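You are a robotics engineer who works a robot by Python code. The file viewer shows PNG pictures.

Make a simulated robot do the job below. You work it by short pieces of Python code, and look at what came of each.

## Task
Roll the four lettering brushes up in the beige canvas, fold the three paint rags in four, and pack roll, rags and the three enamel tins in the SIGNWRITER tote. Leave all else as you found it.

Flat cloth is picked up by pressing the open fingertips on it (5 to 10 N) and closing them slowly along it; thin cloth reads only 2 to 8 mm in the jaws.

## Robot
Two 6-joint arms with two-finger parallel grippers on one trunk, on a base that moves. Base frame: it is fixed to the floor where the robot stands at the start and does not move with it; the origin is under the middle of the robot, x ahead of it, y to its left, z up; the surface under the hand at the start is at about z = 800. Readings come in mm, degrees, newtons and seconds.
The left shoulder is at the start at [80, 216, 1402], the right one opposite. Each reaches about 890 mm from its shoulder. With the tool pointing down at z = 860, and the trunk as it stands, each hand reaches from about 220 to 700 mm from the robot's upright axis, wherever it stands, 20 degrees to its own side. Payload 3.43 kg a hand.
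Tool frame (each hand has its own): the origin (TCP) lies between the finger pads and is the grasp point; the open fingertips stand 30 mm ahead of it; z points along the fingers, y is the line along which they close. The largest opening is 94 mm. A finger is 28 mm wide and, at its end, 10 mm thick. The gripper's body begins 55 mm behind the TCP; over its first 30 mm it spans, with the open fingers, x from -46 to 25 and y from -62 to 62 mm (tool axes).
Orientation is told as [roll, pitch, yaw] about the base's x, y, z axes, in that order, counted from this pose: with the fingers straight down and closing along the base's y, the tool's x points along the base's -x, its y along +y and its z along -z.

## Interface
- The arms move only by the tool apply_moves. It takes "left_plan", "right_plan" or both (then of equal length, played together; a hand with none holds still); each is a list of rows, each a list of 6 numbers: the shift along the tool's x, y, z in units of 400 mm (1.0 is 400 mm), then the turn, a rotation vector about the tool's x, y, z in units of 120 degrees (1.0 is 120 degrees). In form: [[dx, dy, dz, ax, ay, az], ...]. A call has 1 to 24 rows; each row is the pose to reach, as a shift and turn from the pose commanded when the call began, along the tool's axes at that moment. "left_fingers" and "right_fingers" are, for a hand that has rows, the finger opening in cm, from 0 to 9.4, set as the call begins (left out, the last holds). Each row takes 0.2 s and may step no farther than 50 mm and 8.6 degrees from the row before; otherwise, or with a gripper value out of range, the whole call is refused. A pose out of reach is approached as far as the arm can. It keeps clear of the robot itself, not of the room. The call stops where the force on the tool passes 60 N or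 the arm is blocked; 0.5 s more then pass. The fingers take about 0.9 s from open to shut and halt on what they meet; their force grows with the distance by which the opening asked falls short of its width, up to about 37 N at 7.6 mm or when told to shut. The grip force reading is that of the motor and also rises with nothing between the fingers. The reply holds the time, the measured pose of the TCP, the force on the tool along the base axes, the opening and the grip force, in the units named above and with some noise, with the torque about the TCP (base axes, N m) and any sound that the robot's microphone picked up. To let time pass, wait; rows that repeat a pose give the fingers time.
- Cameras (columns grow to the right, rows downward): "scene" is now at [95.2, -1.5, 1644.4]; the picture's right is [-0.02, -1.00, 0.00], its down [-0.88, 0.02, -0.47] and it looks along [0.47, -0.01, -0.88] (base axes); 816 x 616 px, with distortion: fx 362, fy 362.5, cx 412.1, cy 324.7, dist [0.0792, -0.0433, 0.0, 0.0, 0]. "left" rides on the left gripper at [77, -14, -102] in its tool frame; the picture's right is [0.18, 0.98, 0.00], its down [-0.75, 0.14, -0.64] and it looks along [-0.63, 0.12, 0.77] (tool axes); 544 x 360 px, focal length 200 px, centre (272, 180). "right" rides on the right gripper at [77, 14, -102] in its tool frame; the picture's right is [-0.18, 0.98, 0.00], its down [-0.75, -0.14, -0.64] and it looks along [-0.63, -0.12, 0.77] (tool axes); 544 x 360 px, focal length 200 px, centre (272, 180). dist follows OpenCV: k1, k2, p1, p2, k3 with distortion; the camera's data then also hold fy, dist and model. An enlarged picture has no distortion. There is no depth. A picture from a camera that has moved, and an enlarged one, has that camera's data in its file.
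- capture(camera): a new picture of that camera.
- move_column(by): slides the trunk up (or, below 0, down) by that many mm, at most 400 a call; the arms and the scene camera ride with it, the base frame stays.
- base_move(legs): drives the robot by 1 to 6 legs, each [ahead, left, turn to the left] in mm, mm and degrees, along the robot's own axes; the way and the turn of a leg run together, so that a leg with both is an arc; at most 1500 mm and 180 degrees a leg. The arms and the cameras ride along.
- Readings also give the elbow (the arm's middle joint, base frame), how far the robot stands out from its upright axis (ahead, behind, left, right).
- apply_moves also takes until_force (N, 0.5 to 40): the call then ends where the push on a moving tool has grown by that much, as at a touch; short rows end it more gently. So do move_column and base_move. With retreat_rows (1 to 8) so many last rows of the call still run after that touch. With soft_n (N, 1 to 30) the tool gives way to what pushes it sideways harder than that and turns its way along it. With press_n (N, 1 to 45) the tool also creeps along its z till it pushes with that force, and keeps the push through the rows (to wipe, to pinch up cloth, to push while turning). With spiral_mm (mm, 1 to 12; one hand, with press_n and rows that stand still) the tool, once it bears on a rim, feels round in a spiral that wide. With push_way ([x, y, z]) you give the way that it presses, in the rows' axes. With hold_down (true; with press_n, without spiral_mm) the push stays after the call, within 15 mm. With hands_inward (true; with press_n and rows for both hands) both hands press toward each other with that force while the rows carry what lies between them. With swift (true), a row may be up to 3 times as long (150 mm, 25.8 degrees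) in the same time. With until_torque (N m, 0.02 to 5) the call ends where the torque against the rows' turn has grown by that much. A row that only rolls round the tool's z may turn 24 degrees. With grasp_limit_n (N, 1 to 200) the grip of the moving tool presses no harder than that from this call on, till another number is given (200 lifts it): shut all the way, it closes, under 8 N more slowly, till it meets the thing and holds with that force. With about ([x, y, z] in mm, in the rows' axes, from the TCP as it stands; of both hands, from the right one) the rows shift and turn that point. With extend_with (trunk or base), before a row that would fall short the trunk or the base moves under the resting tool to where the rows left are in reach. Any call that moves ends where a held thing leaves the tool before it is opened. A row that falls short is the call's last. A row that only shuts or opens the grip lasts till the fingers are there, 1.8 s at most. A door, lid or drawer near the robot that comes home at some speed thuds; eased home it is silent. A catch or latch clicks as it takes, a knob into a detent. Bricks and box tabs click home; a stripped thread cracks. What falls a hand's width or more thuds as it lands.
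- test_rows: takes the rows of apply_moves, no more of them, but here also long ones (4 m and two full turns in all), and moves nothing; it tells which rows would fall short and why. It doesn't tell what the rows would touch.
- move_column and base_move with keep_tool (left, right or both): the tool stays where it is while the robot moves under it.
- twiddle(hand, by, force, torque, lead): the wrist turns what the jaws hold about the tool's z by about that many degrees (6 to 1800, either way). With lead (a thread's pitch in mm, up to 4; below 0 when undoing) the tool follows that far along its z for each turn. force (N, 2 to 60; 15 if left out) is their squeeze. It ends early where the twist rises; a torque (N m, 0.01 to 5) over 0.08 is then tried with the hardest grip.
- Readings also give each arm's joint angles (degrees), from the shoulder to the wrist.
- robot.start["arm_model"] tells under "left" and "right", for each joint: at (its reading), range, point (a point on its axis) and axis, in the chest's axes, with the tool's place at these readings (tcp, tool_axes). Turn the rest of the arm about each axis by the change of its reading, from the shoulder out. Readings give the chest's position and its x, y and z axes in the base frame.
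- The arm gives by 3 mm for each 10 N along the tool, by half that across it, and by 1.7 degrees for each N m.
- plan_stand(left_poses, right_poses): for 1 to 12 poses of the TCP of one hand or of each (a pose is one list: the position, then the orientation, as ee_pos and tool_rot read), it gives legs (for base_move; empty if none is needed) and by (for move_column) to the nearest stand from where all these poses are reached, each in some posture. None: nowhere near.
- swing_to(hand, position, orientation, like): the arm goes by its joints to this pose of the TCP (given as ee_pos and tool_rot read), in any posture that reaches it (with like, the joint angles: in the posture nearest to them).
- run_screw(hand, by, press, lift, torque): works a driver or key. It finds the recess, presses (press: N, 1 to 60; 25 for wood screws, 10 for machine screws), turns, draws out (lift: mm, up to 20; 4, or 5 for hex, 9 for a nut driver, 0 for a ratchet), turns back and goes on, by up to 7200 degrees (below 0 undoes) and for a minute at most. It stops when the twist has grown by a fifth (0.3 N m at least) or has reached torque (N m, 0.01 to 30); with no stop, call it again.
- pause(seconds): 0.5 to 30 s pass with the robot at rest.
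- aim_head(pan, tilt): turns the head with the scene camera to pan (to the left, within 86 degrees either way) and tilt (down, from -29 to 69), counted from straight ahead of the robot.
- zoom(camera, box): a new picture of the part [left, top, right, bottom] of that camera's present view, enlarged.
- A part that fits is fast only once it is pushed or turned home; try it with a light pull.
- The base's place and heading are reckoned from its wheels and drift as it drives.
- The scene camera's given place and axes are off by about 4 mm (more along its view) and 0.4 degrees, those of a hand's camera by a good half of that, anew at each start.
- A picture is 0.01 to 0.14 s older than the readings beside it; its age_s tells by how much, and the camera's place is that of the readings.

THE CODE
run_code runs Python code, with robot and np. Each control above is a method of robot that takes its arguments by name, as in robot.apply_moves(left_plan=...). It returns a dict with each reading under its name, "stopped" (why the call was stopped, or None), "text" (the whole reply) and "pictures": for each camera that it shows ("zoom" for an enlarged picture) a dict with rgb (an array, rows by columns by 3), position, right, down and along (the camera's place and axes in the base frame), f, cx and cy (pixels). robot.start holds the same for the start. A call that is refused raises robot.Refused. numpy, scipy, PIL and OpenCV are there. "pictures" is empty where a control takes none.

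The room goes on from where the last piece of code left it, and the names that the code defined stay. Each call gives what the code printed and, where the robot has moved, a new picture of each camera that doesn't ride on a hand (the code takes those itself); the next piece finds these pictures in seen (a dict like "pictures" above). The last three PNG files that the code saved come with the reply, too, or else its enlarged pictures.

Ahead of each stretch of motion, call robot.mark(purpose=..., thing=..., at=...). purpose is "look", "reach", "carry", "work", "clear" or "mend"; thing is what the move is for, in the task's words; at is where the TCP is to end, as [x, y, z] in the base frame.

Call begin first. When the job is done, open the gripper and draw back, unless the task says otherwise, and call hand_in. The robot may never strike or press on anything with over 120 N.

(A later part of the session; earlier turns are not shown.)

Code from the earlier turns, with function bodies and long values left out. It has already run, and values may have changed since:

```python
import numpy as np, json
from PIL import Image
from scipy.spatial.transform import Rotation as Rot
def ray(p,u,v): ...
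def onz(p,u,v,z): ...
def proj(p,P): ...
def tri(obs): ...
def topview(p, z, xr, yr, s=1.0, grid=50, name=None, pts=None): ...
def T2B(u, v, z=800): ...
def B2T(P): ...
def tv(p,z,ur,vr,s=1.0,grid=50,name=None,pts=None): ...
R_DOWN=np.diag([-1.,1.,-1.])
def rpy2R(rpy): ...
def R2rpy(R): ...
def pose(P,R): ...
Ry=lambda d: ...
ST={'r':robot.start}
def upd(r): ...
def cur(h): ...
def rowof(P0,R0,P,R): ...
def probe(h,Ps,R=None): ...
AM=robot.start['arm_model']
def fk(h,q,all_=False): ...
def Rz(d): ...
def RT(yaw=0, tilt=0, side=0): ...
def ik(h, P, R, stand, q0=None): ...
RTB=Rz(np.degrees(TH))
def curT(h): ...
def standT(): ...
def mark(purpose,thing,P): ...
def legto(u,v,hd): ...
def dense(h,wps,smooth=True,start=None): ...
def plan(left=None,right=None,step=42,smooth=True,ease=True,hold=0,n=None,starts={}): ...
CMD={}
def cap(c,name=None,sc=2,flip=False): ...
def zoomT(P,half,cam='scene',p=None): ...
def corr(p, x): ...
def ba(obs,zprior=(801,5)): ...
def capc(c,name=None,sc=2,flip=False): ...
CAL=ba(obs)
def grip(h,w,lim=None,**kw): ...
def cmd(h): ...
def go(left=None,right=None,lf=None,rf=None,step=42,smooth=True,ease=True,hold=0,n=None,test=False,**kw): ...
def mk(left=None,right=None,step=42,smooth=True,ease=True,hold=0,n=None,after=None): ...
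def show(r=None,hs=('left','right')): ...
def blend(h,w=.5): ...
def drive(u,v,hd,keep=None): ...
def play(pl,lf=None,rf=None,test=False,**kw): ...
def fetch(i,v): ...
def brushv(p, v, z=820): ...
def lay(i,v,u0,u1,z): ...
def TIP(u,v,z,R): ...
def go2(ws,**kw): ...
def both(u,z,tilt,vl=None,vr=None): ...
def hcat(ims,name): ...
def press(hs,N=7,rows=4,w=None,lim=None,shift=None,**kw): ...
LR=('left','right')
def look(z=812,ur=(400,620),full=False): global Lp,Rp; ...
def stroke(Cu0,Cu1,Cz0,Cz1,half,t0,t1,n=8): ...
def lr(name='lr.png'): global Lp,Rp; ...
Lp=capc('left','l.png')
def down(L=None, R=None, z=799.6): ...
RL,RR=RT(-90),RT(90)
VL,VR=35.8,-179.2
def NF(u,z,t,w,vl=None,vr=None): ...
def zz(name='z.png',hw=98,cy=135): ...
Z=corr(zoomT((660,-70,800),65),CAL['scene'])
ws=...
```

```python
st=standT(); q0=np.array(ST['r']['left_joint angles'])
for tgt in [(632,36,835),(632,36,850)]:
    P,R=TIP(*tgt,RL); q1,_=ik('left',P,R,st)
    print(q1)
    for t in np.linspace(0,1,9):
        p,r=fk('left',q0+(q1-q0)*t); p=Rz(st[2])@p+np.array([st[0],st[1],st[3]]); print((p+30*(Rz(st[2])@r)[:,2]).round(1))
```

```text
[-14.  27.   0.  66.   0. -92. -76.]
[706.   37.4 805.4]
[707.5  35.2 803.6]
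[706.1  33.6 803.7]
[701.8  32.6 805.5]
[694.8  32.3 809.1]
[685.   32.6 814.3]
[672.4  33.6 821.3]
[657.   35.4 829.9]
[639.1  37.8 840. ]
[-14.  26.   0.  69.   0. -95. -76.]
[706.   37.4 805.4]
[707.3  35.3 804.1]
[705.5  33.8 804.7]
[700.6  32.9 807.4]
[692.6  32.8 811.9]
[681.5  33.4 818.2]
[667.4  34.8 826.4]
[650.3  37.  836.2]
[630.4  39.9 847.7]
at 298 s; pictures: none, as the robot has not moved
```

```python
def rpy(R):
    return [float(x) for x in Rot.from_matrix((RTB@R)@R_DOWN.T).as_euler('xyz',degrees=True)]
print(rpy(curT('left')[1]), ST['r']['left_tool_rot'])
mark('mend','pink paint rag',(640,36,868))
r=upd(robot.move_column(by=20)); CMD.clear(); show()
P,R=TIP(640,36,836,RL); q1,_=ik('left',P,R,standT())
r=upd(robot.swing_to(hand='left',position=[float(x) for x in RTB@P],orientation=rpy(R),like=[float(x) for x in q1])); CMD.clear()
r=go(None,[TIP(670,-180,834,RR),TIP(636,-180,826,RR)],rf=44); show()
lr()
a=tv(Lp,804,(590,740),(-30,90),5,10); b=tv(Rp,804,(590,740),(-230,-110),5,10)
hcat([a,b],'top.png')
```

```text
[2.2000000000000157, 0.0, -108.19999999999999] [2.2, 0.0, -108.2]
left T [705.9  35.  854.5] z [ 0.04  0.   -1.  ] y [1.   0.   0.04] F [-0.8 -0.4  1. ] w 49.6 g 0.0 q [-12.7, 57.4, 0.0, 1.2, -0.6, -56.4, -77.1]
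right T [ 703.1 -178.7  859. ] z [ 0.09  0.   -1.  ] y [-1.   -0.   -0.09] F [-2.3 -1.6 -0.6] w 50.2 g 0.0 q [-9.4, 37.7, 0.0, 42.0, -0.8, -74.7, -80.3]
t 298.6 stand [ 5.4500e+01 -5.5900e+01  4.0000e-01  1.4207e+03]
left T [640.3  35.6 865.7] z [-0.  0. -1.] y [1. 0. 0.] F [-0.2  0.3  0. ] w 49.6 g 0.0 q [-14.0, 28.4, 0.0, 59.4, -0.1, -87.8, -76.1]
right T [ 636.3 -180.   856.1] z [-0.  0. -1.] y [-1. -0. -0.] F [-0.6 -0.7 -0.2] w 44.2 g 0.1 q [-10.1, 26.2, 0.0, 61.3, 0.0, -87.4, -79.8]
t 302.1 stand [ 5.470e+01 -5.580e+01  4.000e-01  1.421e+03]
at 302 s; pictures: scene, lr.png, top.png
```

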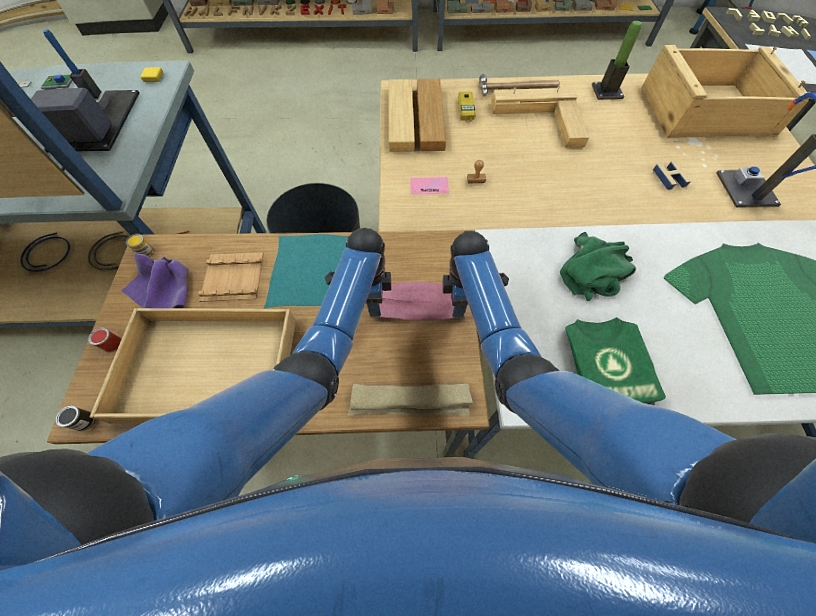

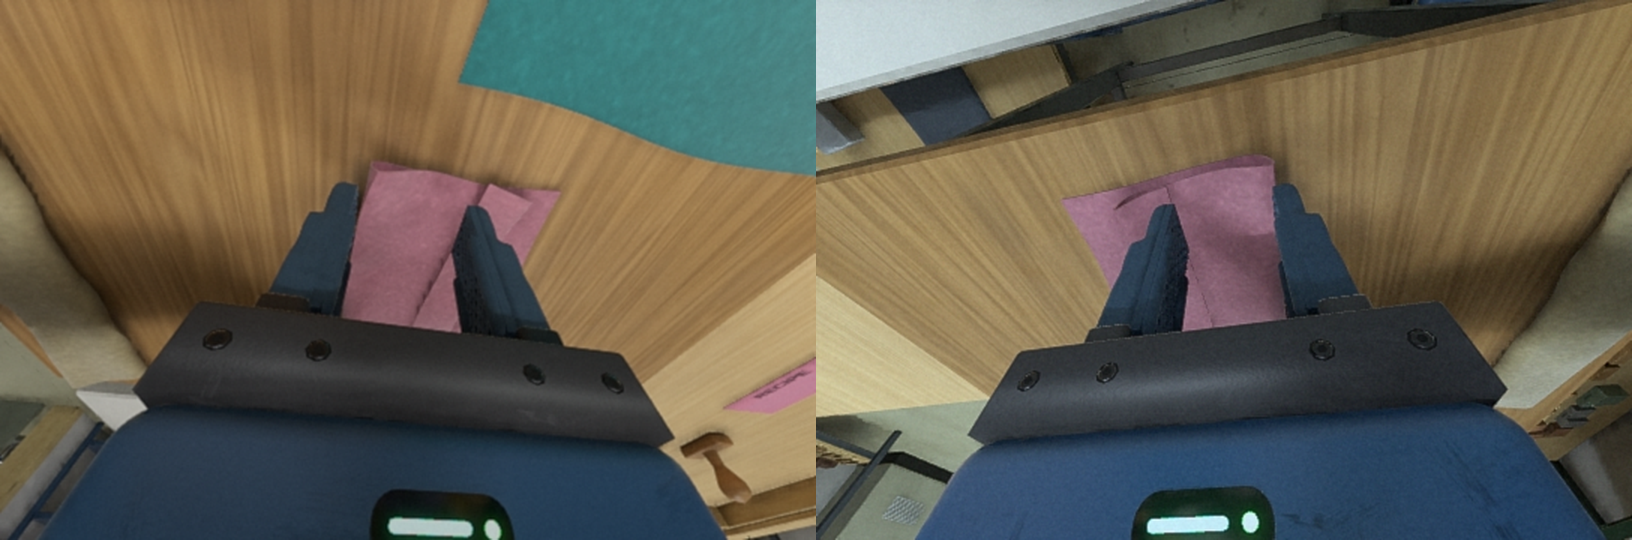

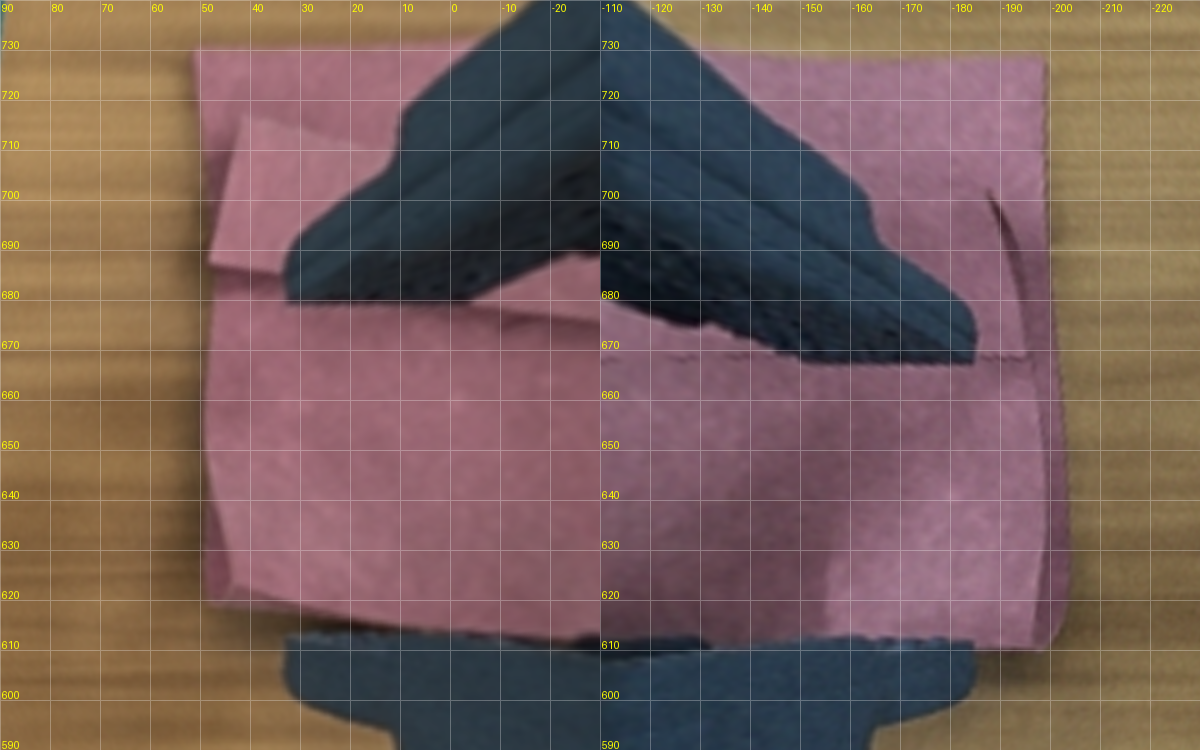

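```python
mark('mend','pink paint rag',(628,35,834))
VL,VR=34,-182
r=go([TIP(629,VL,822,RL),TIP(628,VL,804.3,RL)],[TIP(622,VR,820,RR),TIP(621,VR,804.3,RR)],lf=26,rf=26,step=7,ease=False,grasp_limit_n=200); show()
r=grip(LR,0,7); show(); zz()
```

```text
left T [627.5  33.7 835. ] z [-0.  0. -1.] y [1. 0. 0.] F [-0.8 -0.4  3.9] w 25.6 g 0.1 q [-14.6, 27.2, 0.0, 55.7, -0.1, -83.0, -75.6]
right T [ 620.5 -182.2  833.9] z [-0.  0. -1.] y [-1. -0. -0.] F [-0.1 -1.3  0.7] w 26.2 g 0.1 q [-10.2, 23.8, 0.0, 61.0, 0.1, -84.8, -79.7]
t 303.7 stand [ 5.460e+01 -5.590e+01  4.000e-01  1.421e+03]
left T [628.   34.4 834.2] z [-0.  0. -1.] y [ 1.  0. -0.] F [-0.8  1.2  1.5] w 2.5 g 16.2 q [-14.5, 27.4, 0.0, 55.3, -0.1, -82.8, -75.7]
right T [ 620.4 -182.2  833.9] z [-0.  0. -1.] y [-1. -0.  0.] F [ 0.1 -1.2  0.5] w 2.9 g 8.1 q [-10.2, 23.9, 0.0, 60.9, 0.1, -84.9, -79.7]
t 306.1 stand [ 5.460e+01 -5.590e+01  4.000e-01  1.421e+03]
at 306 s; pictures: scene, z.png
```

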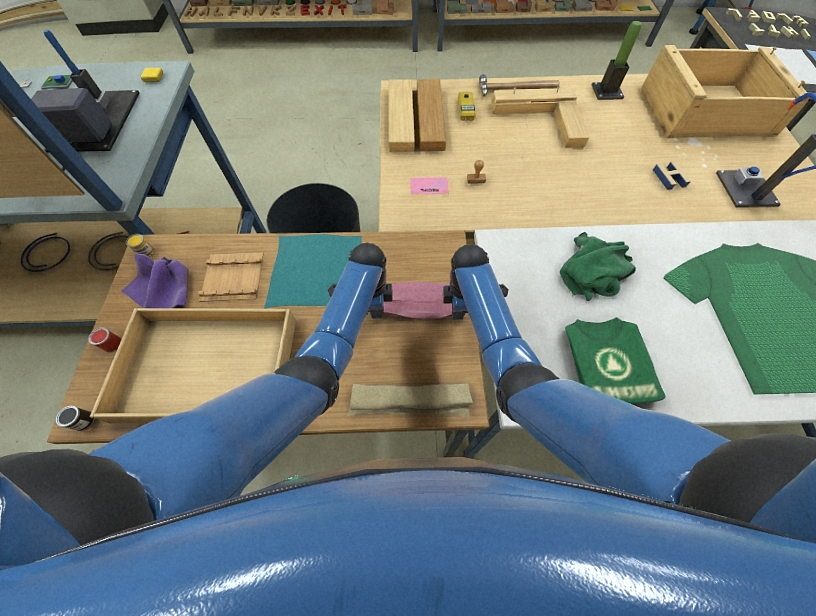

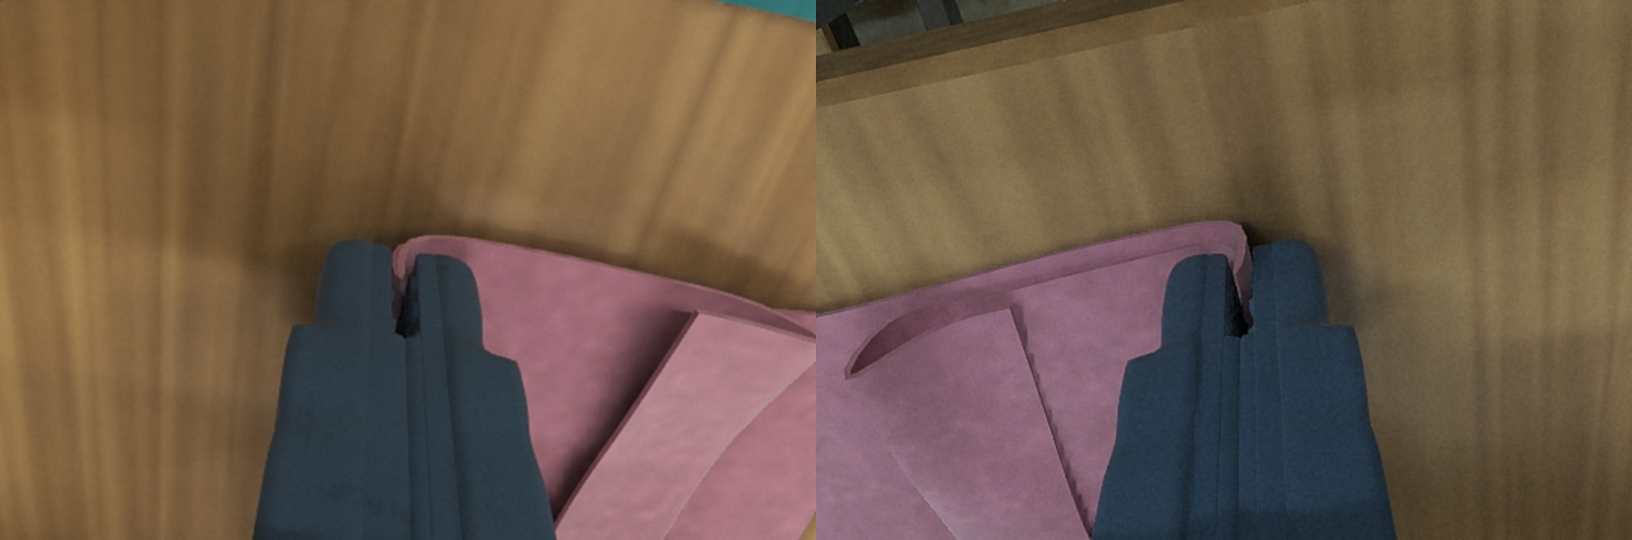

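```python
mark('mend','pink paint rag',(650,VL,950))
r=go2([both(632,850,0),both(650,922,0)],step=28); show(); lr()
Z=zoomT((650,-70,860),65); Image.fromarray(Z['rgb']).save('z.png')
```

```text
left T [650.1  34.7 951.5] z [-0.  0. -1.] y [ 1.  0. -0.] F [-1.1  0.2  0.2] w 2.5 g 15.1 q [-13.8, 30.0, 0.0, 72.2, -0.1, -102.4, -76.3]
right T [ 650.3 -181.6  952.2] z [-0.  0. -1.] y [-1. -0.  0.] F [-1.2  0.2 -1.5] w 2.9 g 8.1 q [-9.7, 28.5, 0.0, 74.9, 0.1, -103.4, -80.2]
t 307.6 stand [ 5.460e+01 -5.590e+01  4.000e-01  1.421e+03]
at 309 s; pictures: scene, lr.png, z.png
```

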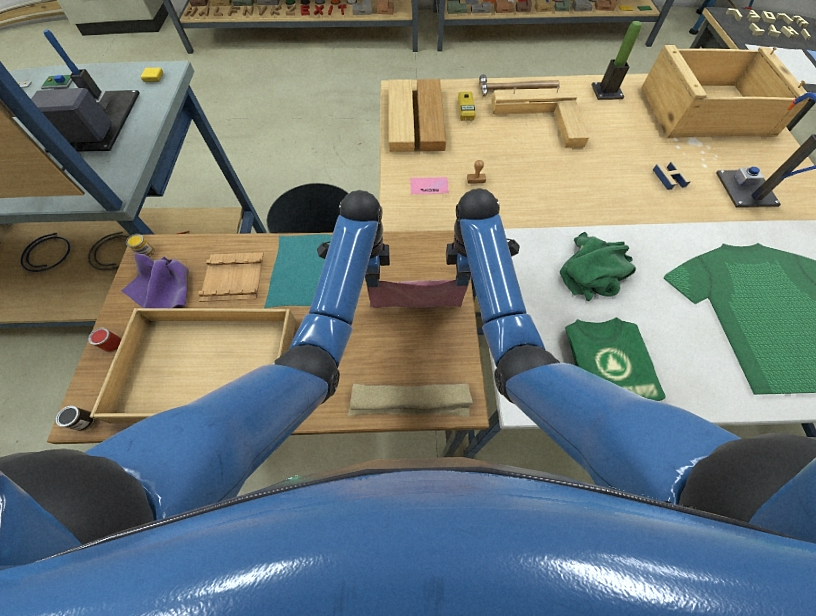

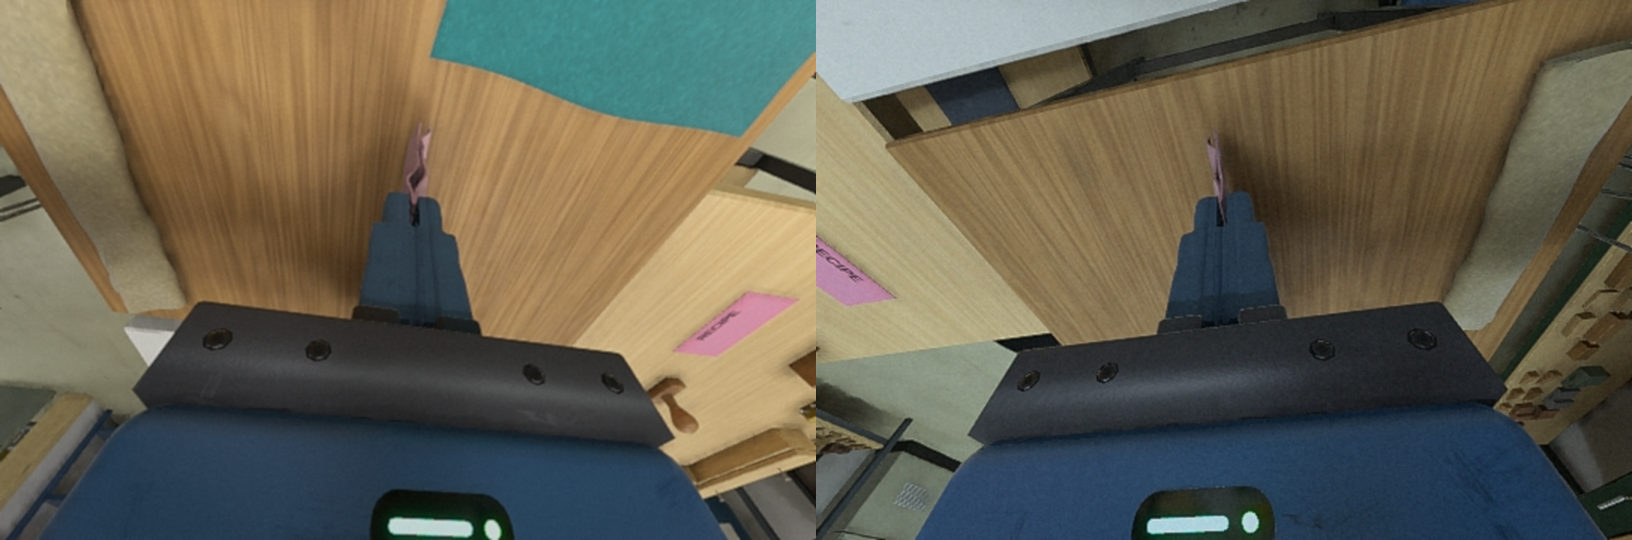

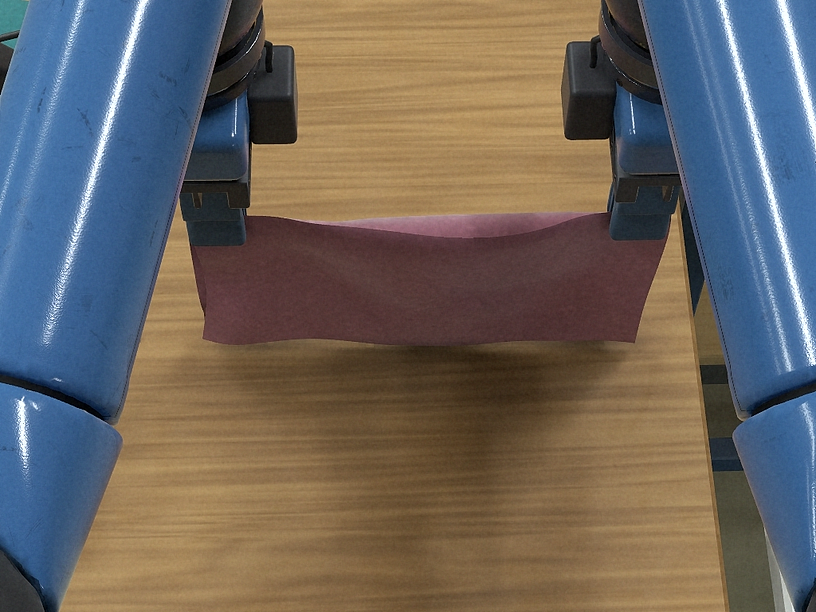

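```python
mark('work','pink paint rag',(548,VL,839))
r=go2([both(632,905,0),both(598,866,0),both(562,826,0),both(548,809,0)],step=24); show()
r=grip(LR,50,200); show(); lr()
Z=corr(zoomT((600,-70,800),70),CAL['scene']); tv(Z,804,(480,720),(-230,90),2.5,25,'top.png')
```

```text
left T [547.5  34.4 839.2] z [-0. -0. -1.] y [ 1.   -0.01 -0.  ] F [ 0.3 -0.1  1.7] w 2.5 g 15.7 q [-17.0, 12.5, 0.0, 78.6, 0.2, -91.0, -73.5]
right T [ 548.1 -181.7  841.1] z [ 0.  0. -1.] y [-1. -0. -0.] F [-0.6  0.   3.9] w 2.9 g 7.5 q [-12.0, 10.7, 0.0, 81.3, 0.2, -91.8, -78.0]
t 310.6 stand [ 5.4600e+01 -5.5900e+01  4.0000e-01  1.4211e+03]
left T [548.6  34.2 839.1] z [-0. -0. -1.] y [ 1.   -0.01 -0.  ] F [0.2 1.2 1.3] w 50.5 g 0.0 q [-16.9, 12.6, 0.0, 78.4, 0.3, -91.1, -73.5]
right T [ 549.  -181.2  841.7] z [ 0.    0.01 -1.  ] y [-1. -0. -0.] F [-1.1 -0.5 -0.7] w 49.6 g 0.0 q [-12.0, 10.7, 0.0, 81.4, 0.3, -92.0, -77.9]
t 312.6 stand [ 5.460e+01 -5.590e+01  4.000e-01  1.421e+03]
at 313 s; pictures: scene, lr.png, top.png
```

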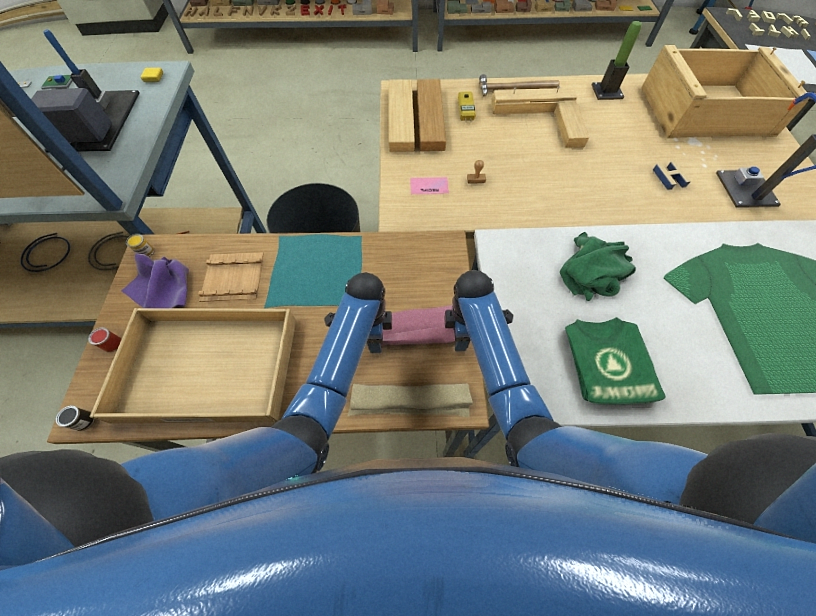

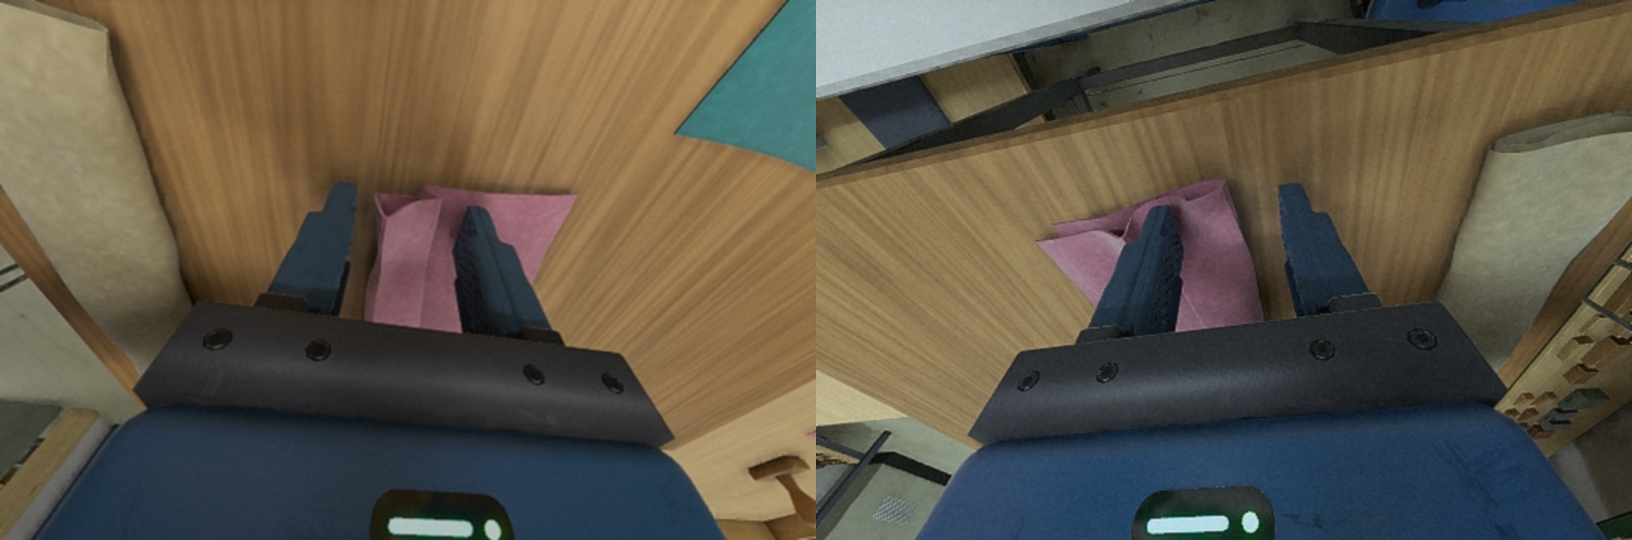

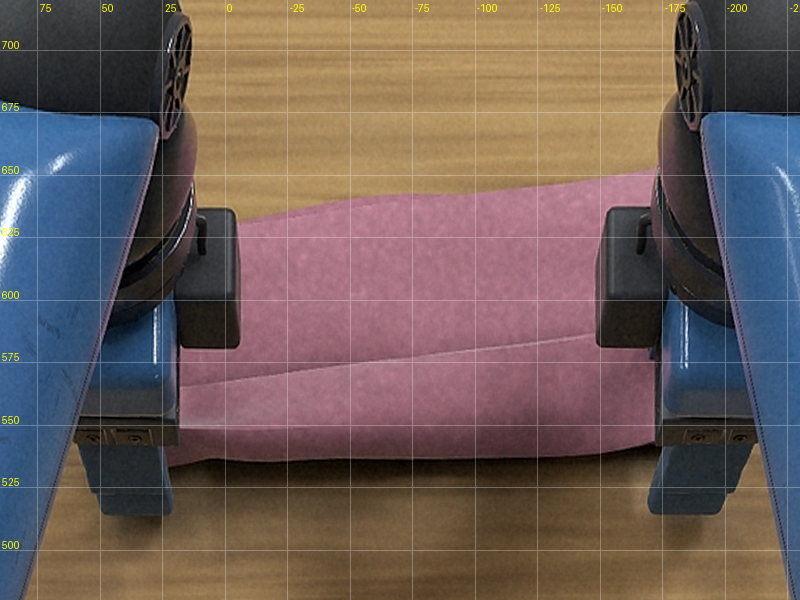

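```python
zz(hw=110,cy=150)
Z=zoomT((590,-70,800),42); Image.fromarray(Z['rgb']).resize((1224,918),Image.LANCZOS).save('z2.png')
a=tv(Lp,804,(500,680),(-60,80),4,10); b=tv(Rp,804,(500,680),(-230,-90),4,10)
hcat([a,b],'top.png')
```

```text
at 313 s; pictures: z.png, z2.png, top.png
```

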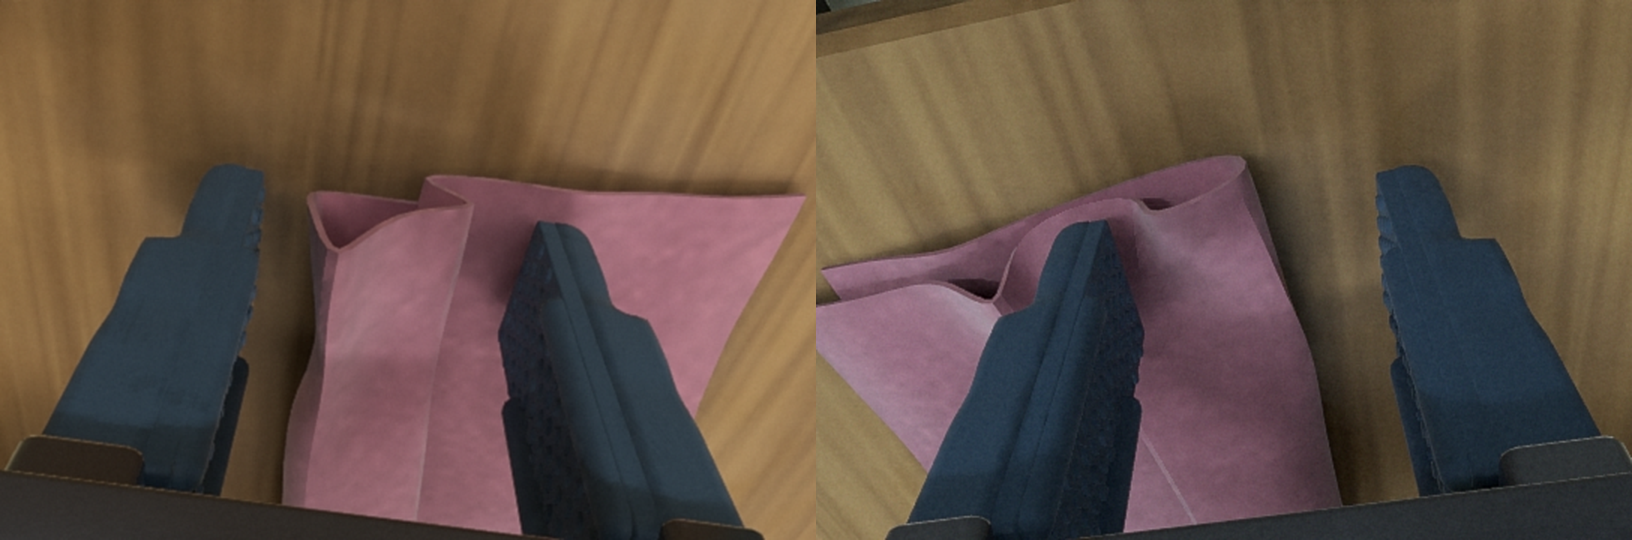

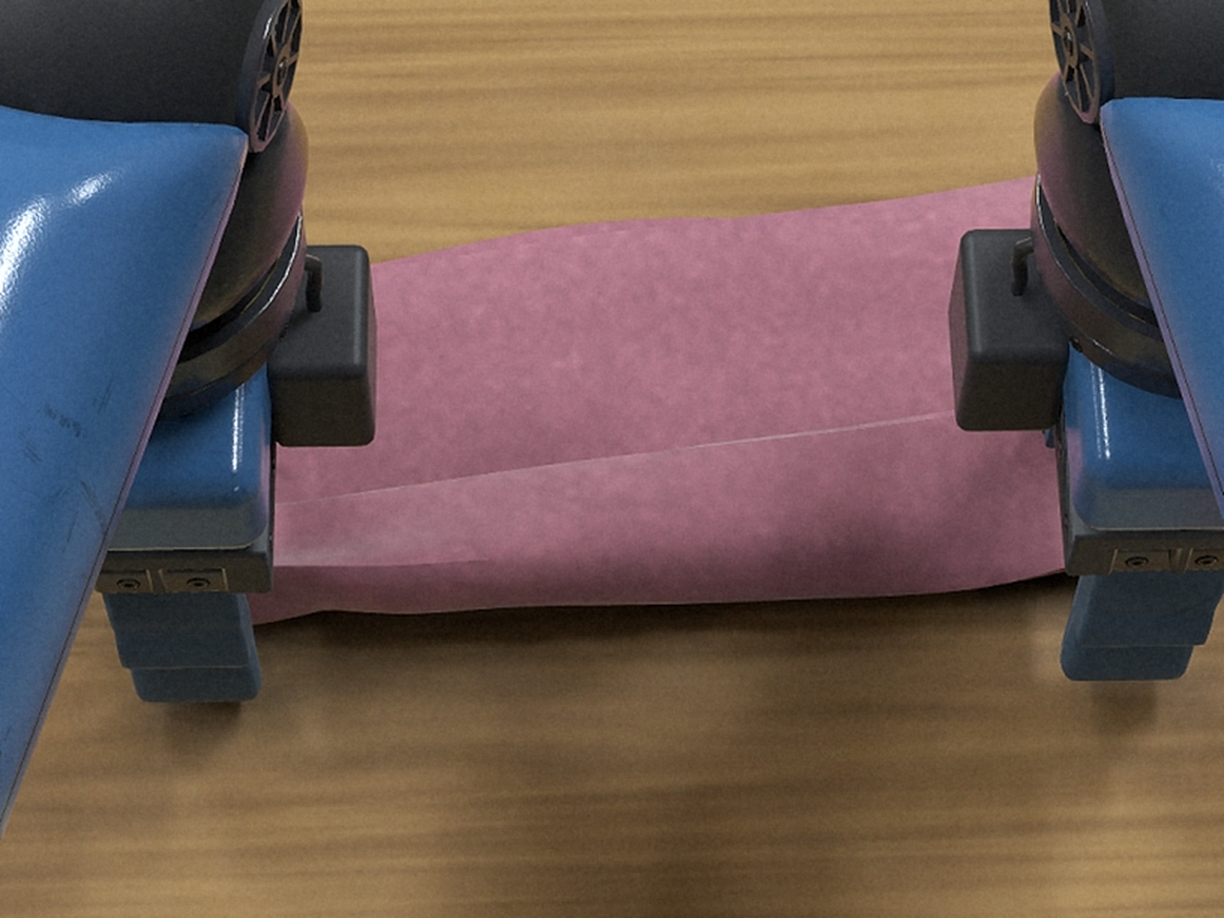

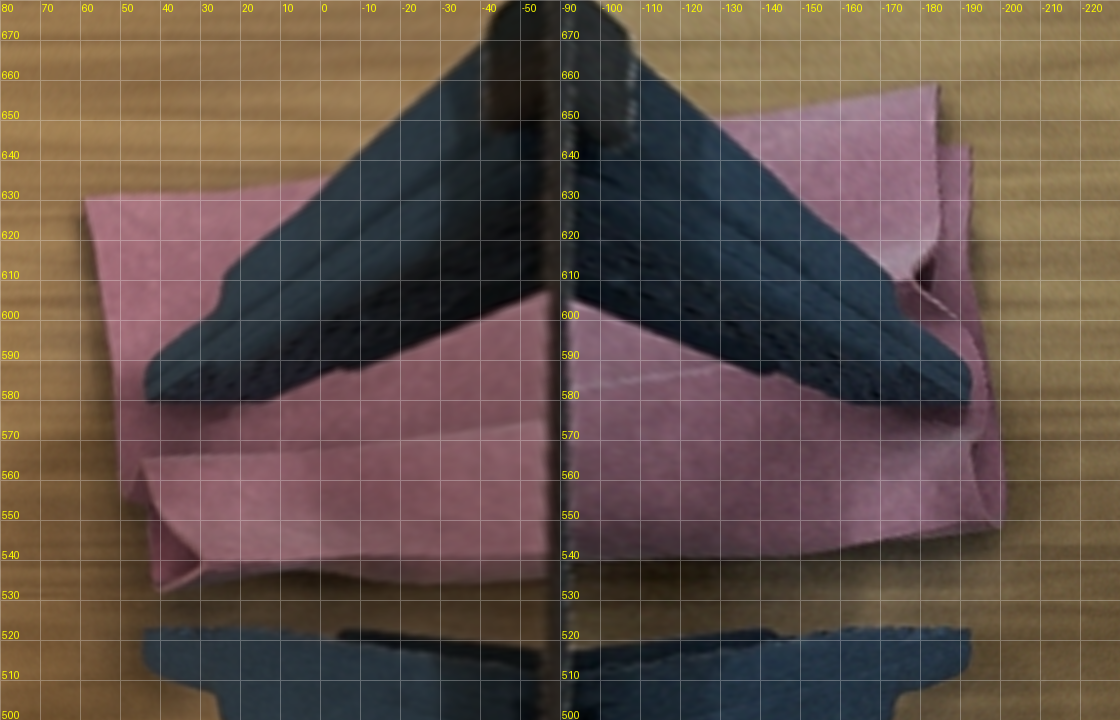

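```python
mark('mend','pink paint rag',(541,33,835))
VL,VR=30,-182
r=go([TIP(548,33,832,RL),TIP(541,VL,834,RL)],None,step=12,ease=False)
r=go([TIP(541,VL,828,RL),TIP(541,VL,805,RL)],[TIP(551,VR,809,RR),TIP(554,VR,804.8,RR)],lf=24,step=7,ease=False); show()
zz('z2.png',hw=110,cy=150)
```

```text
left T [541.6  29.8 834.9] z [-0. -0. -1.] y [ 1.  0. -0.] F [-0.1  0.9  0.4] w 24.4 g 0.0 q [-17.8, 11.8, 0.0, 78.8, 0.2, -90.6, -72.2]
right T [ 553.8 -182.4  833.7] z [ 0. -0. -1.] y [-1.    0.01 -0.  ] F [-1.4 -0.3  0.6] w 49.6 g 0.1 q [-11.9, 11.7, 0.0, 78.7, -0.2, -90.2, -77.5]
t 315.0 stand [ 5.460e+01 -5.590e+01  4.000e-01  1.421e+03]
at 315 s; pictures: scene, z2.png
```

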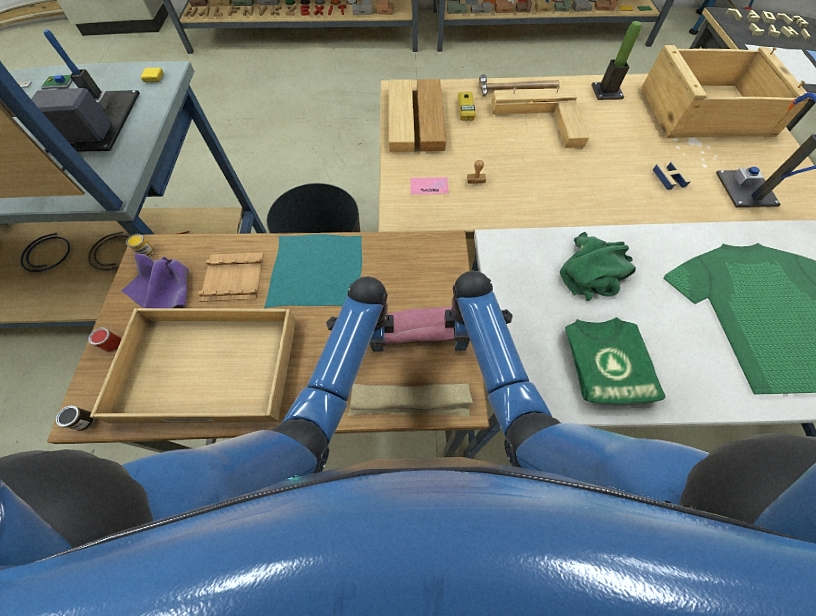

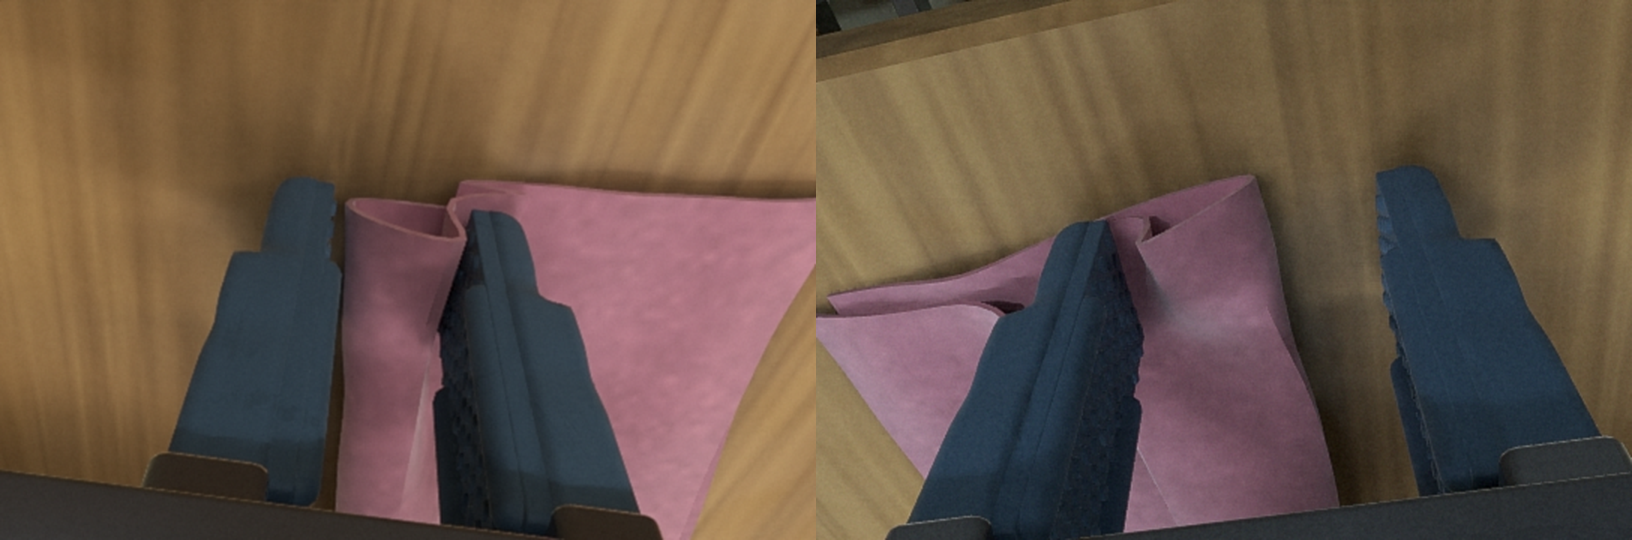

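```python
r=grip(LR,0,7); CMD.clear(); show(); zz('z2.png',hw=110,cy=150)
wl,wr=ST['r']['left_width'],ST['r']['right_width']
if min(wl,wr)>1.5:
    mark('mend','pink paint rag',(630,VL,955))
    r=go2([both(565,850,0,31,-182),both(630,926,8,32,-182)],step=28); show(); lr()
    Z=zoomT((630,-70,860),65); Image.fromarray(Z['rgb']).save('z.png')
```

```text
left T [541.5  29.7 834.9] z [-0. -0. -1.] y [ 1.  0. -0.] F [0.9 0.6 0.8] w 12.9 g 8.3 q [-17.8, 11.8, 0.0, 78.8, 0.2, -90.6, -72.2]
right T [ 553.8 -182.2  833.7] z [ 0. -0. -1.] y [-1.    0.01 -0.  ] F [-1.2  0.4  0.1] w 2.9 g 11.4 q [-11.9, 11.7, 0.0, 78.7, 0.0, -90.2, -77.5]
t 318.4 stand [ 5.460e+01 -5.590e+01  4.000e-01  1.421e+03]
left T [625.9  31.  956. ] z [ 0.14  0.   -0.99] y [ 0.99 -0.    0.14] F [-0.7  1.   1.2] w 12.9 g 8.4 q [-15.9, 21.4, 0.0, 86.4, -2.5, -100.0, -75.2]
right T [ 626.2 -181.3  955.2] z [ 0.14 -0.01 -0.99] y [-0.99 -0.   -0.14] F [0.2 0.1 0. ] w 3.0 g 8.8 q [-11.0, 20.0, 0.0, 88.5, -1.9, -100.9, -79.4]
t 320.1 stand [ 5.460e+01 -5.590e+01  4.000e-01  1.421e+03]
at 321 s; pictures: scene, z2.png, lr.png, z.png
```

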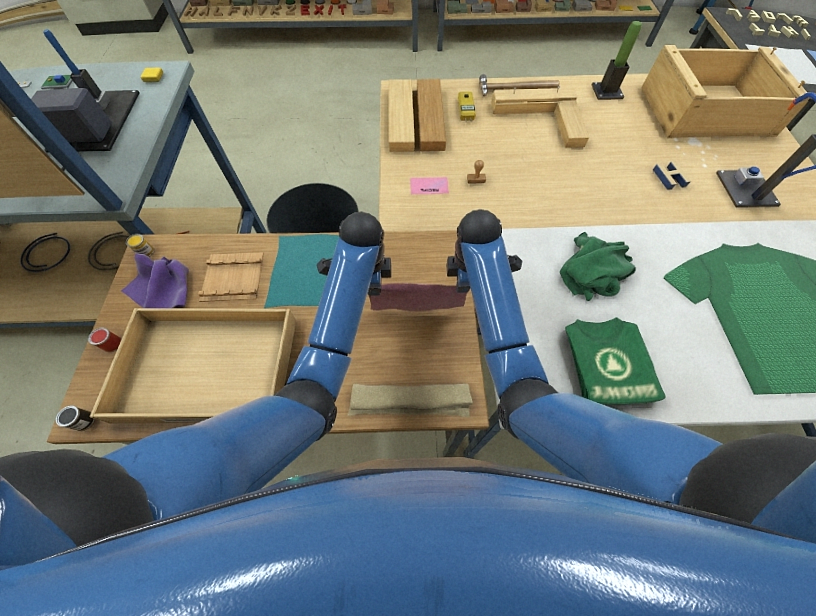

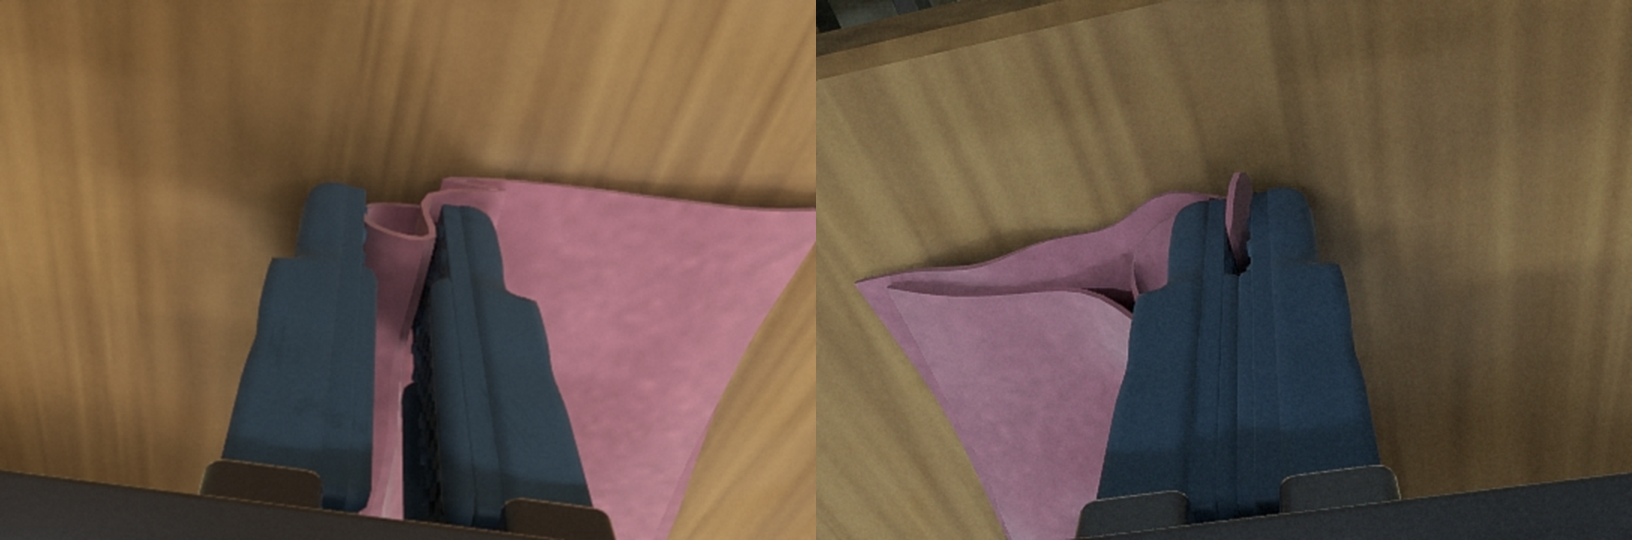

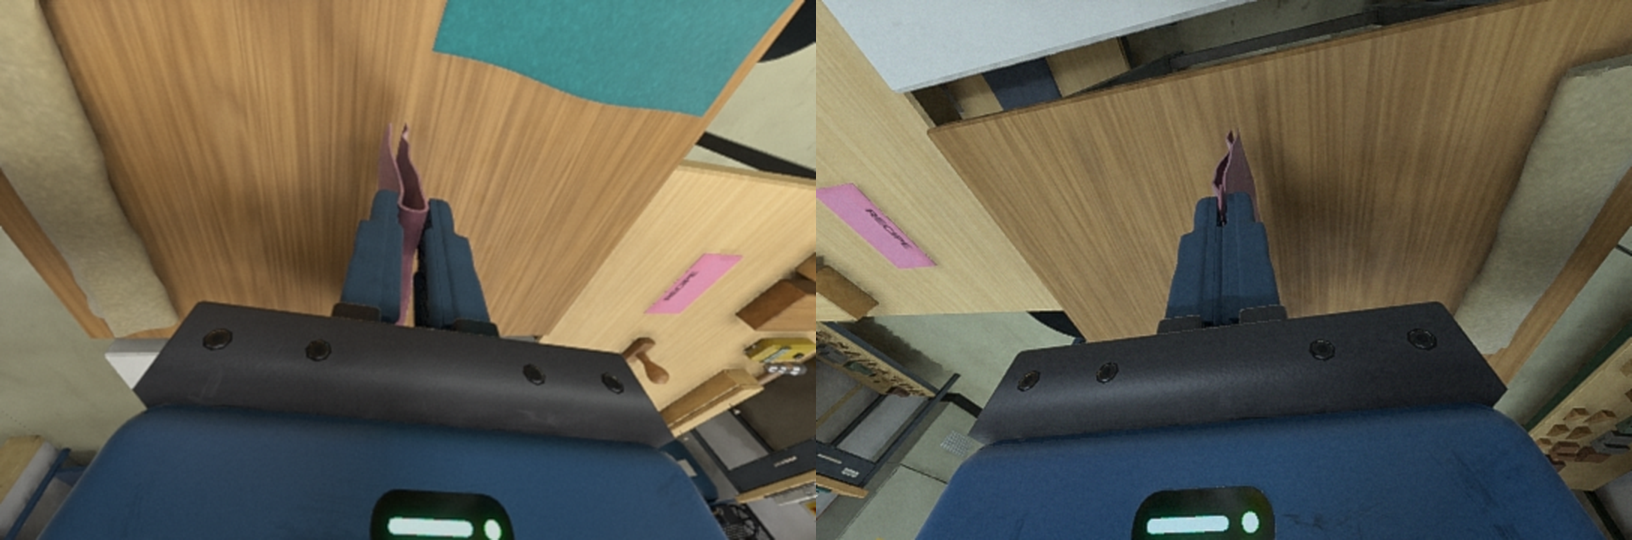

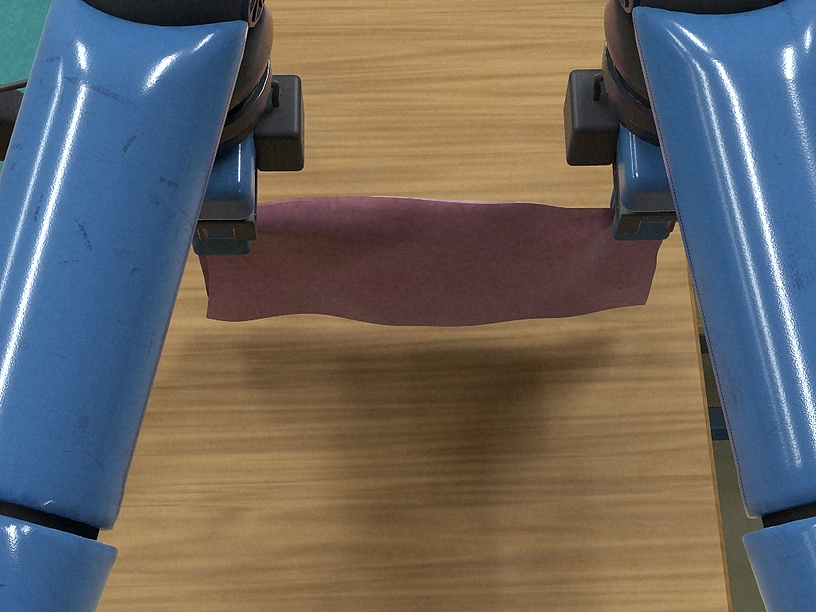

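```python
zz('z2.png',hw=60,cy=112)
```

```text
at 322 s; pictures: z2.png
```

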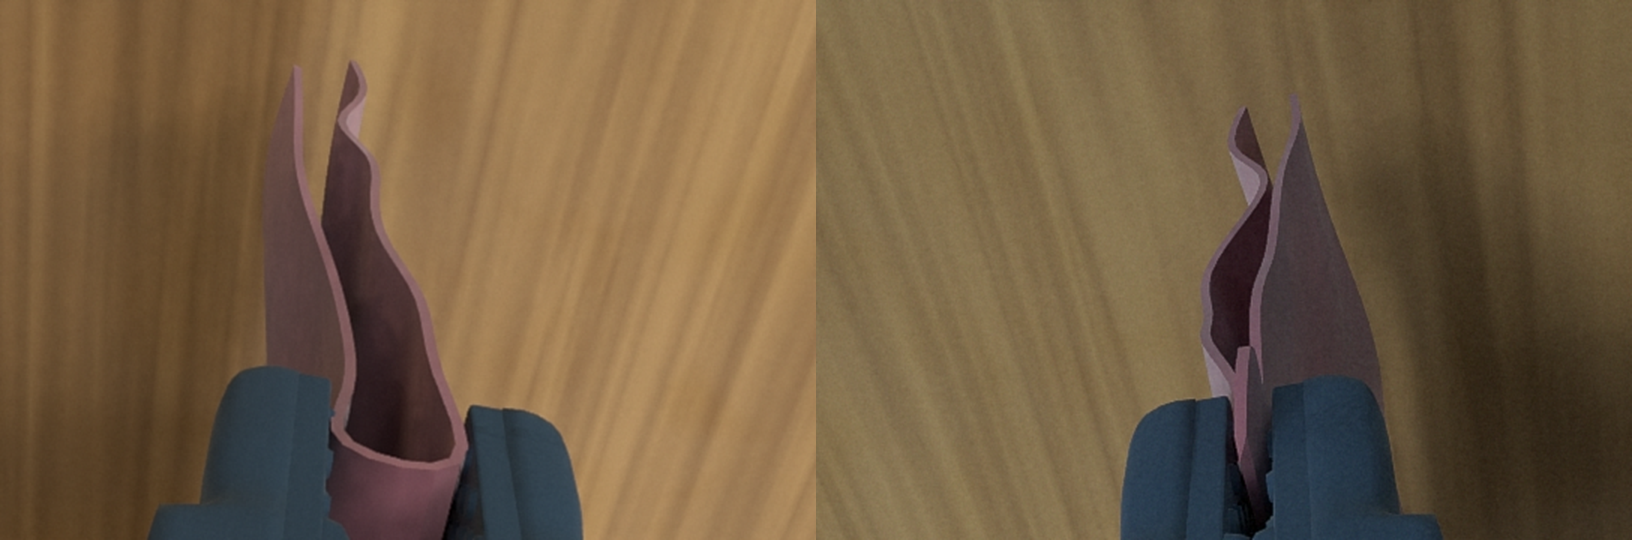

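```python
VL,VR=32,-182
mark('work','pink paint rag',(505,VL,845))
r=go2([both(612,903,17),both(577,866,30),both(545,835,40),both(524,822,42)],step=22); show()
mark('clear','pink paint rag',(480,VL,875))
r=go([cmd('left')],[cmd('right')],lf=26,rf=20,n=1,hold=1,grasp_limit_n=200)
r=go2([both(505,830,42),both(490,858,36)],step=16,ease=False); show(); lr()
Z=corr(zoomT((580,-70,800),70),CAL['scene']); tv(Z,804,(460,700),(-230,90),2.5,25,'top.png')
```

```text
left T [502.9  32.1 844.3] z [ 0.67 -0.   -0.74] y [ 0.74 -0.    0.67] F [-0.1  0.5  1.4] w 12.4 g 7.0 q [-29.0, -13.6, 0.0, 98.7, -25.1, -49.5, -51.0]
right T [ 503.9 -181.6  844. ] z [ 0.67  0.   -0.75] y [-0.75 -0.01 -0.67] F [-1.5 -0.1  1.2] w 3.0 g 8.3 q [-21.0, -16.0, 0.0, 100.8, -19.3, -46.6, -60.7]
t 324.9 stand [ 5.460e+01 -5.590e+01  4.000e-01  1.421e+03]
left T [472.1  32.1 882.1] z [ 0.59  0.   -0.81] y [ 0.81 -0.    0.59] F [-0.6  0.8  1. ] w 25.5 g 0.2 q [-30.6, -16.4, 0.0, 110.4, -19.4, -63.3, -55.7]
right T [ 471.4 -181.8  882.3] z [ 0.59  0.   -0.81] y [-0.81  0.   -0.59] F [-1.1  0.2  1. ] w 19.9 g 0.1 q [-22.2, -19.4, 0.0, 112.7, -14.8, -60.3, -63.8]
t 327.4 stand [ 5.460e+01 -5.590e+01  4.000e-01  1.421e+03]
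at 327 s; pictures: scene, lr.png, top.png
```

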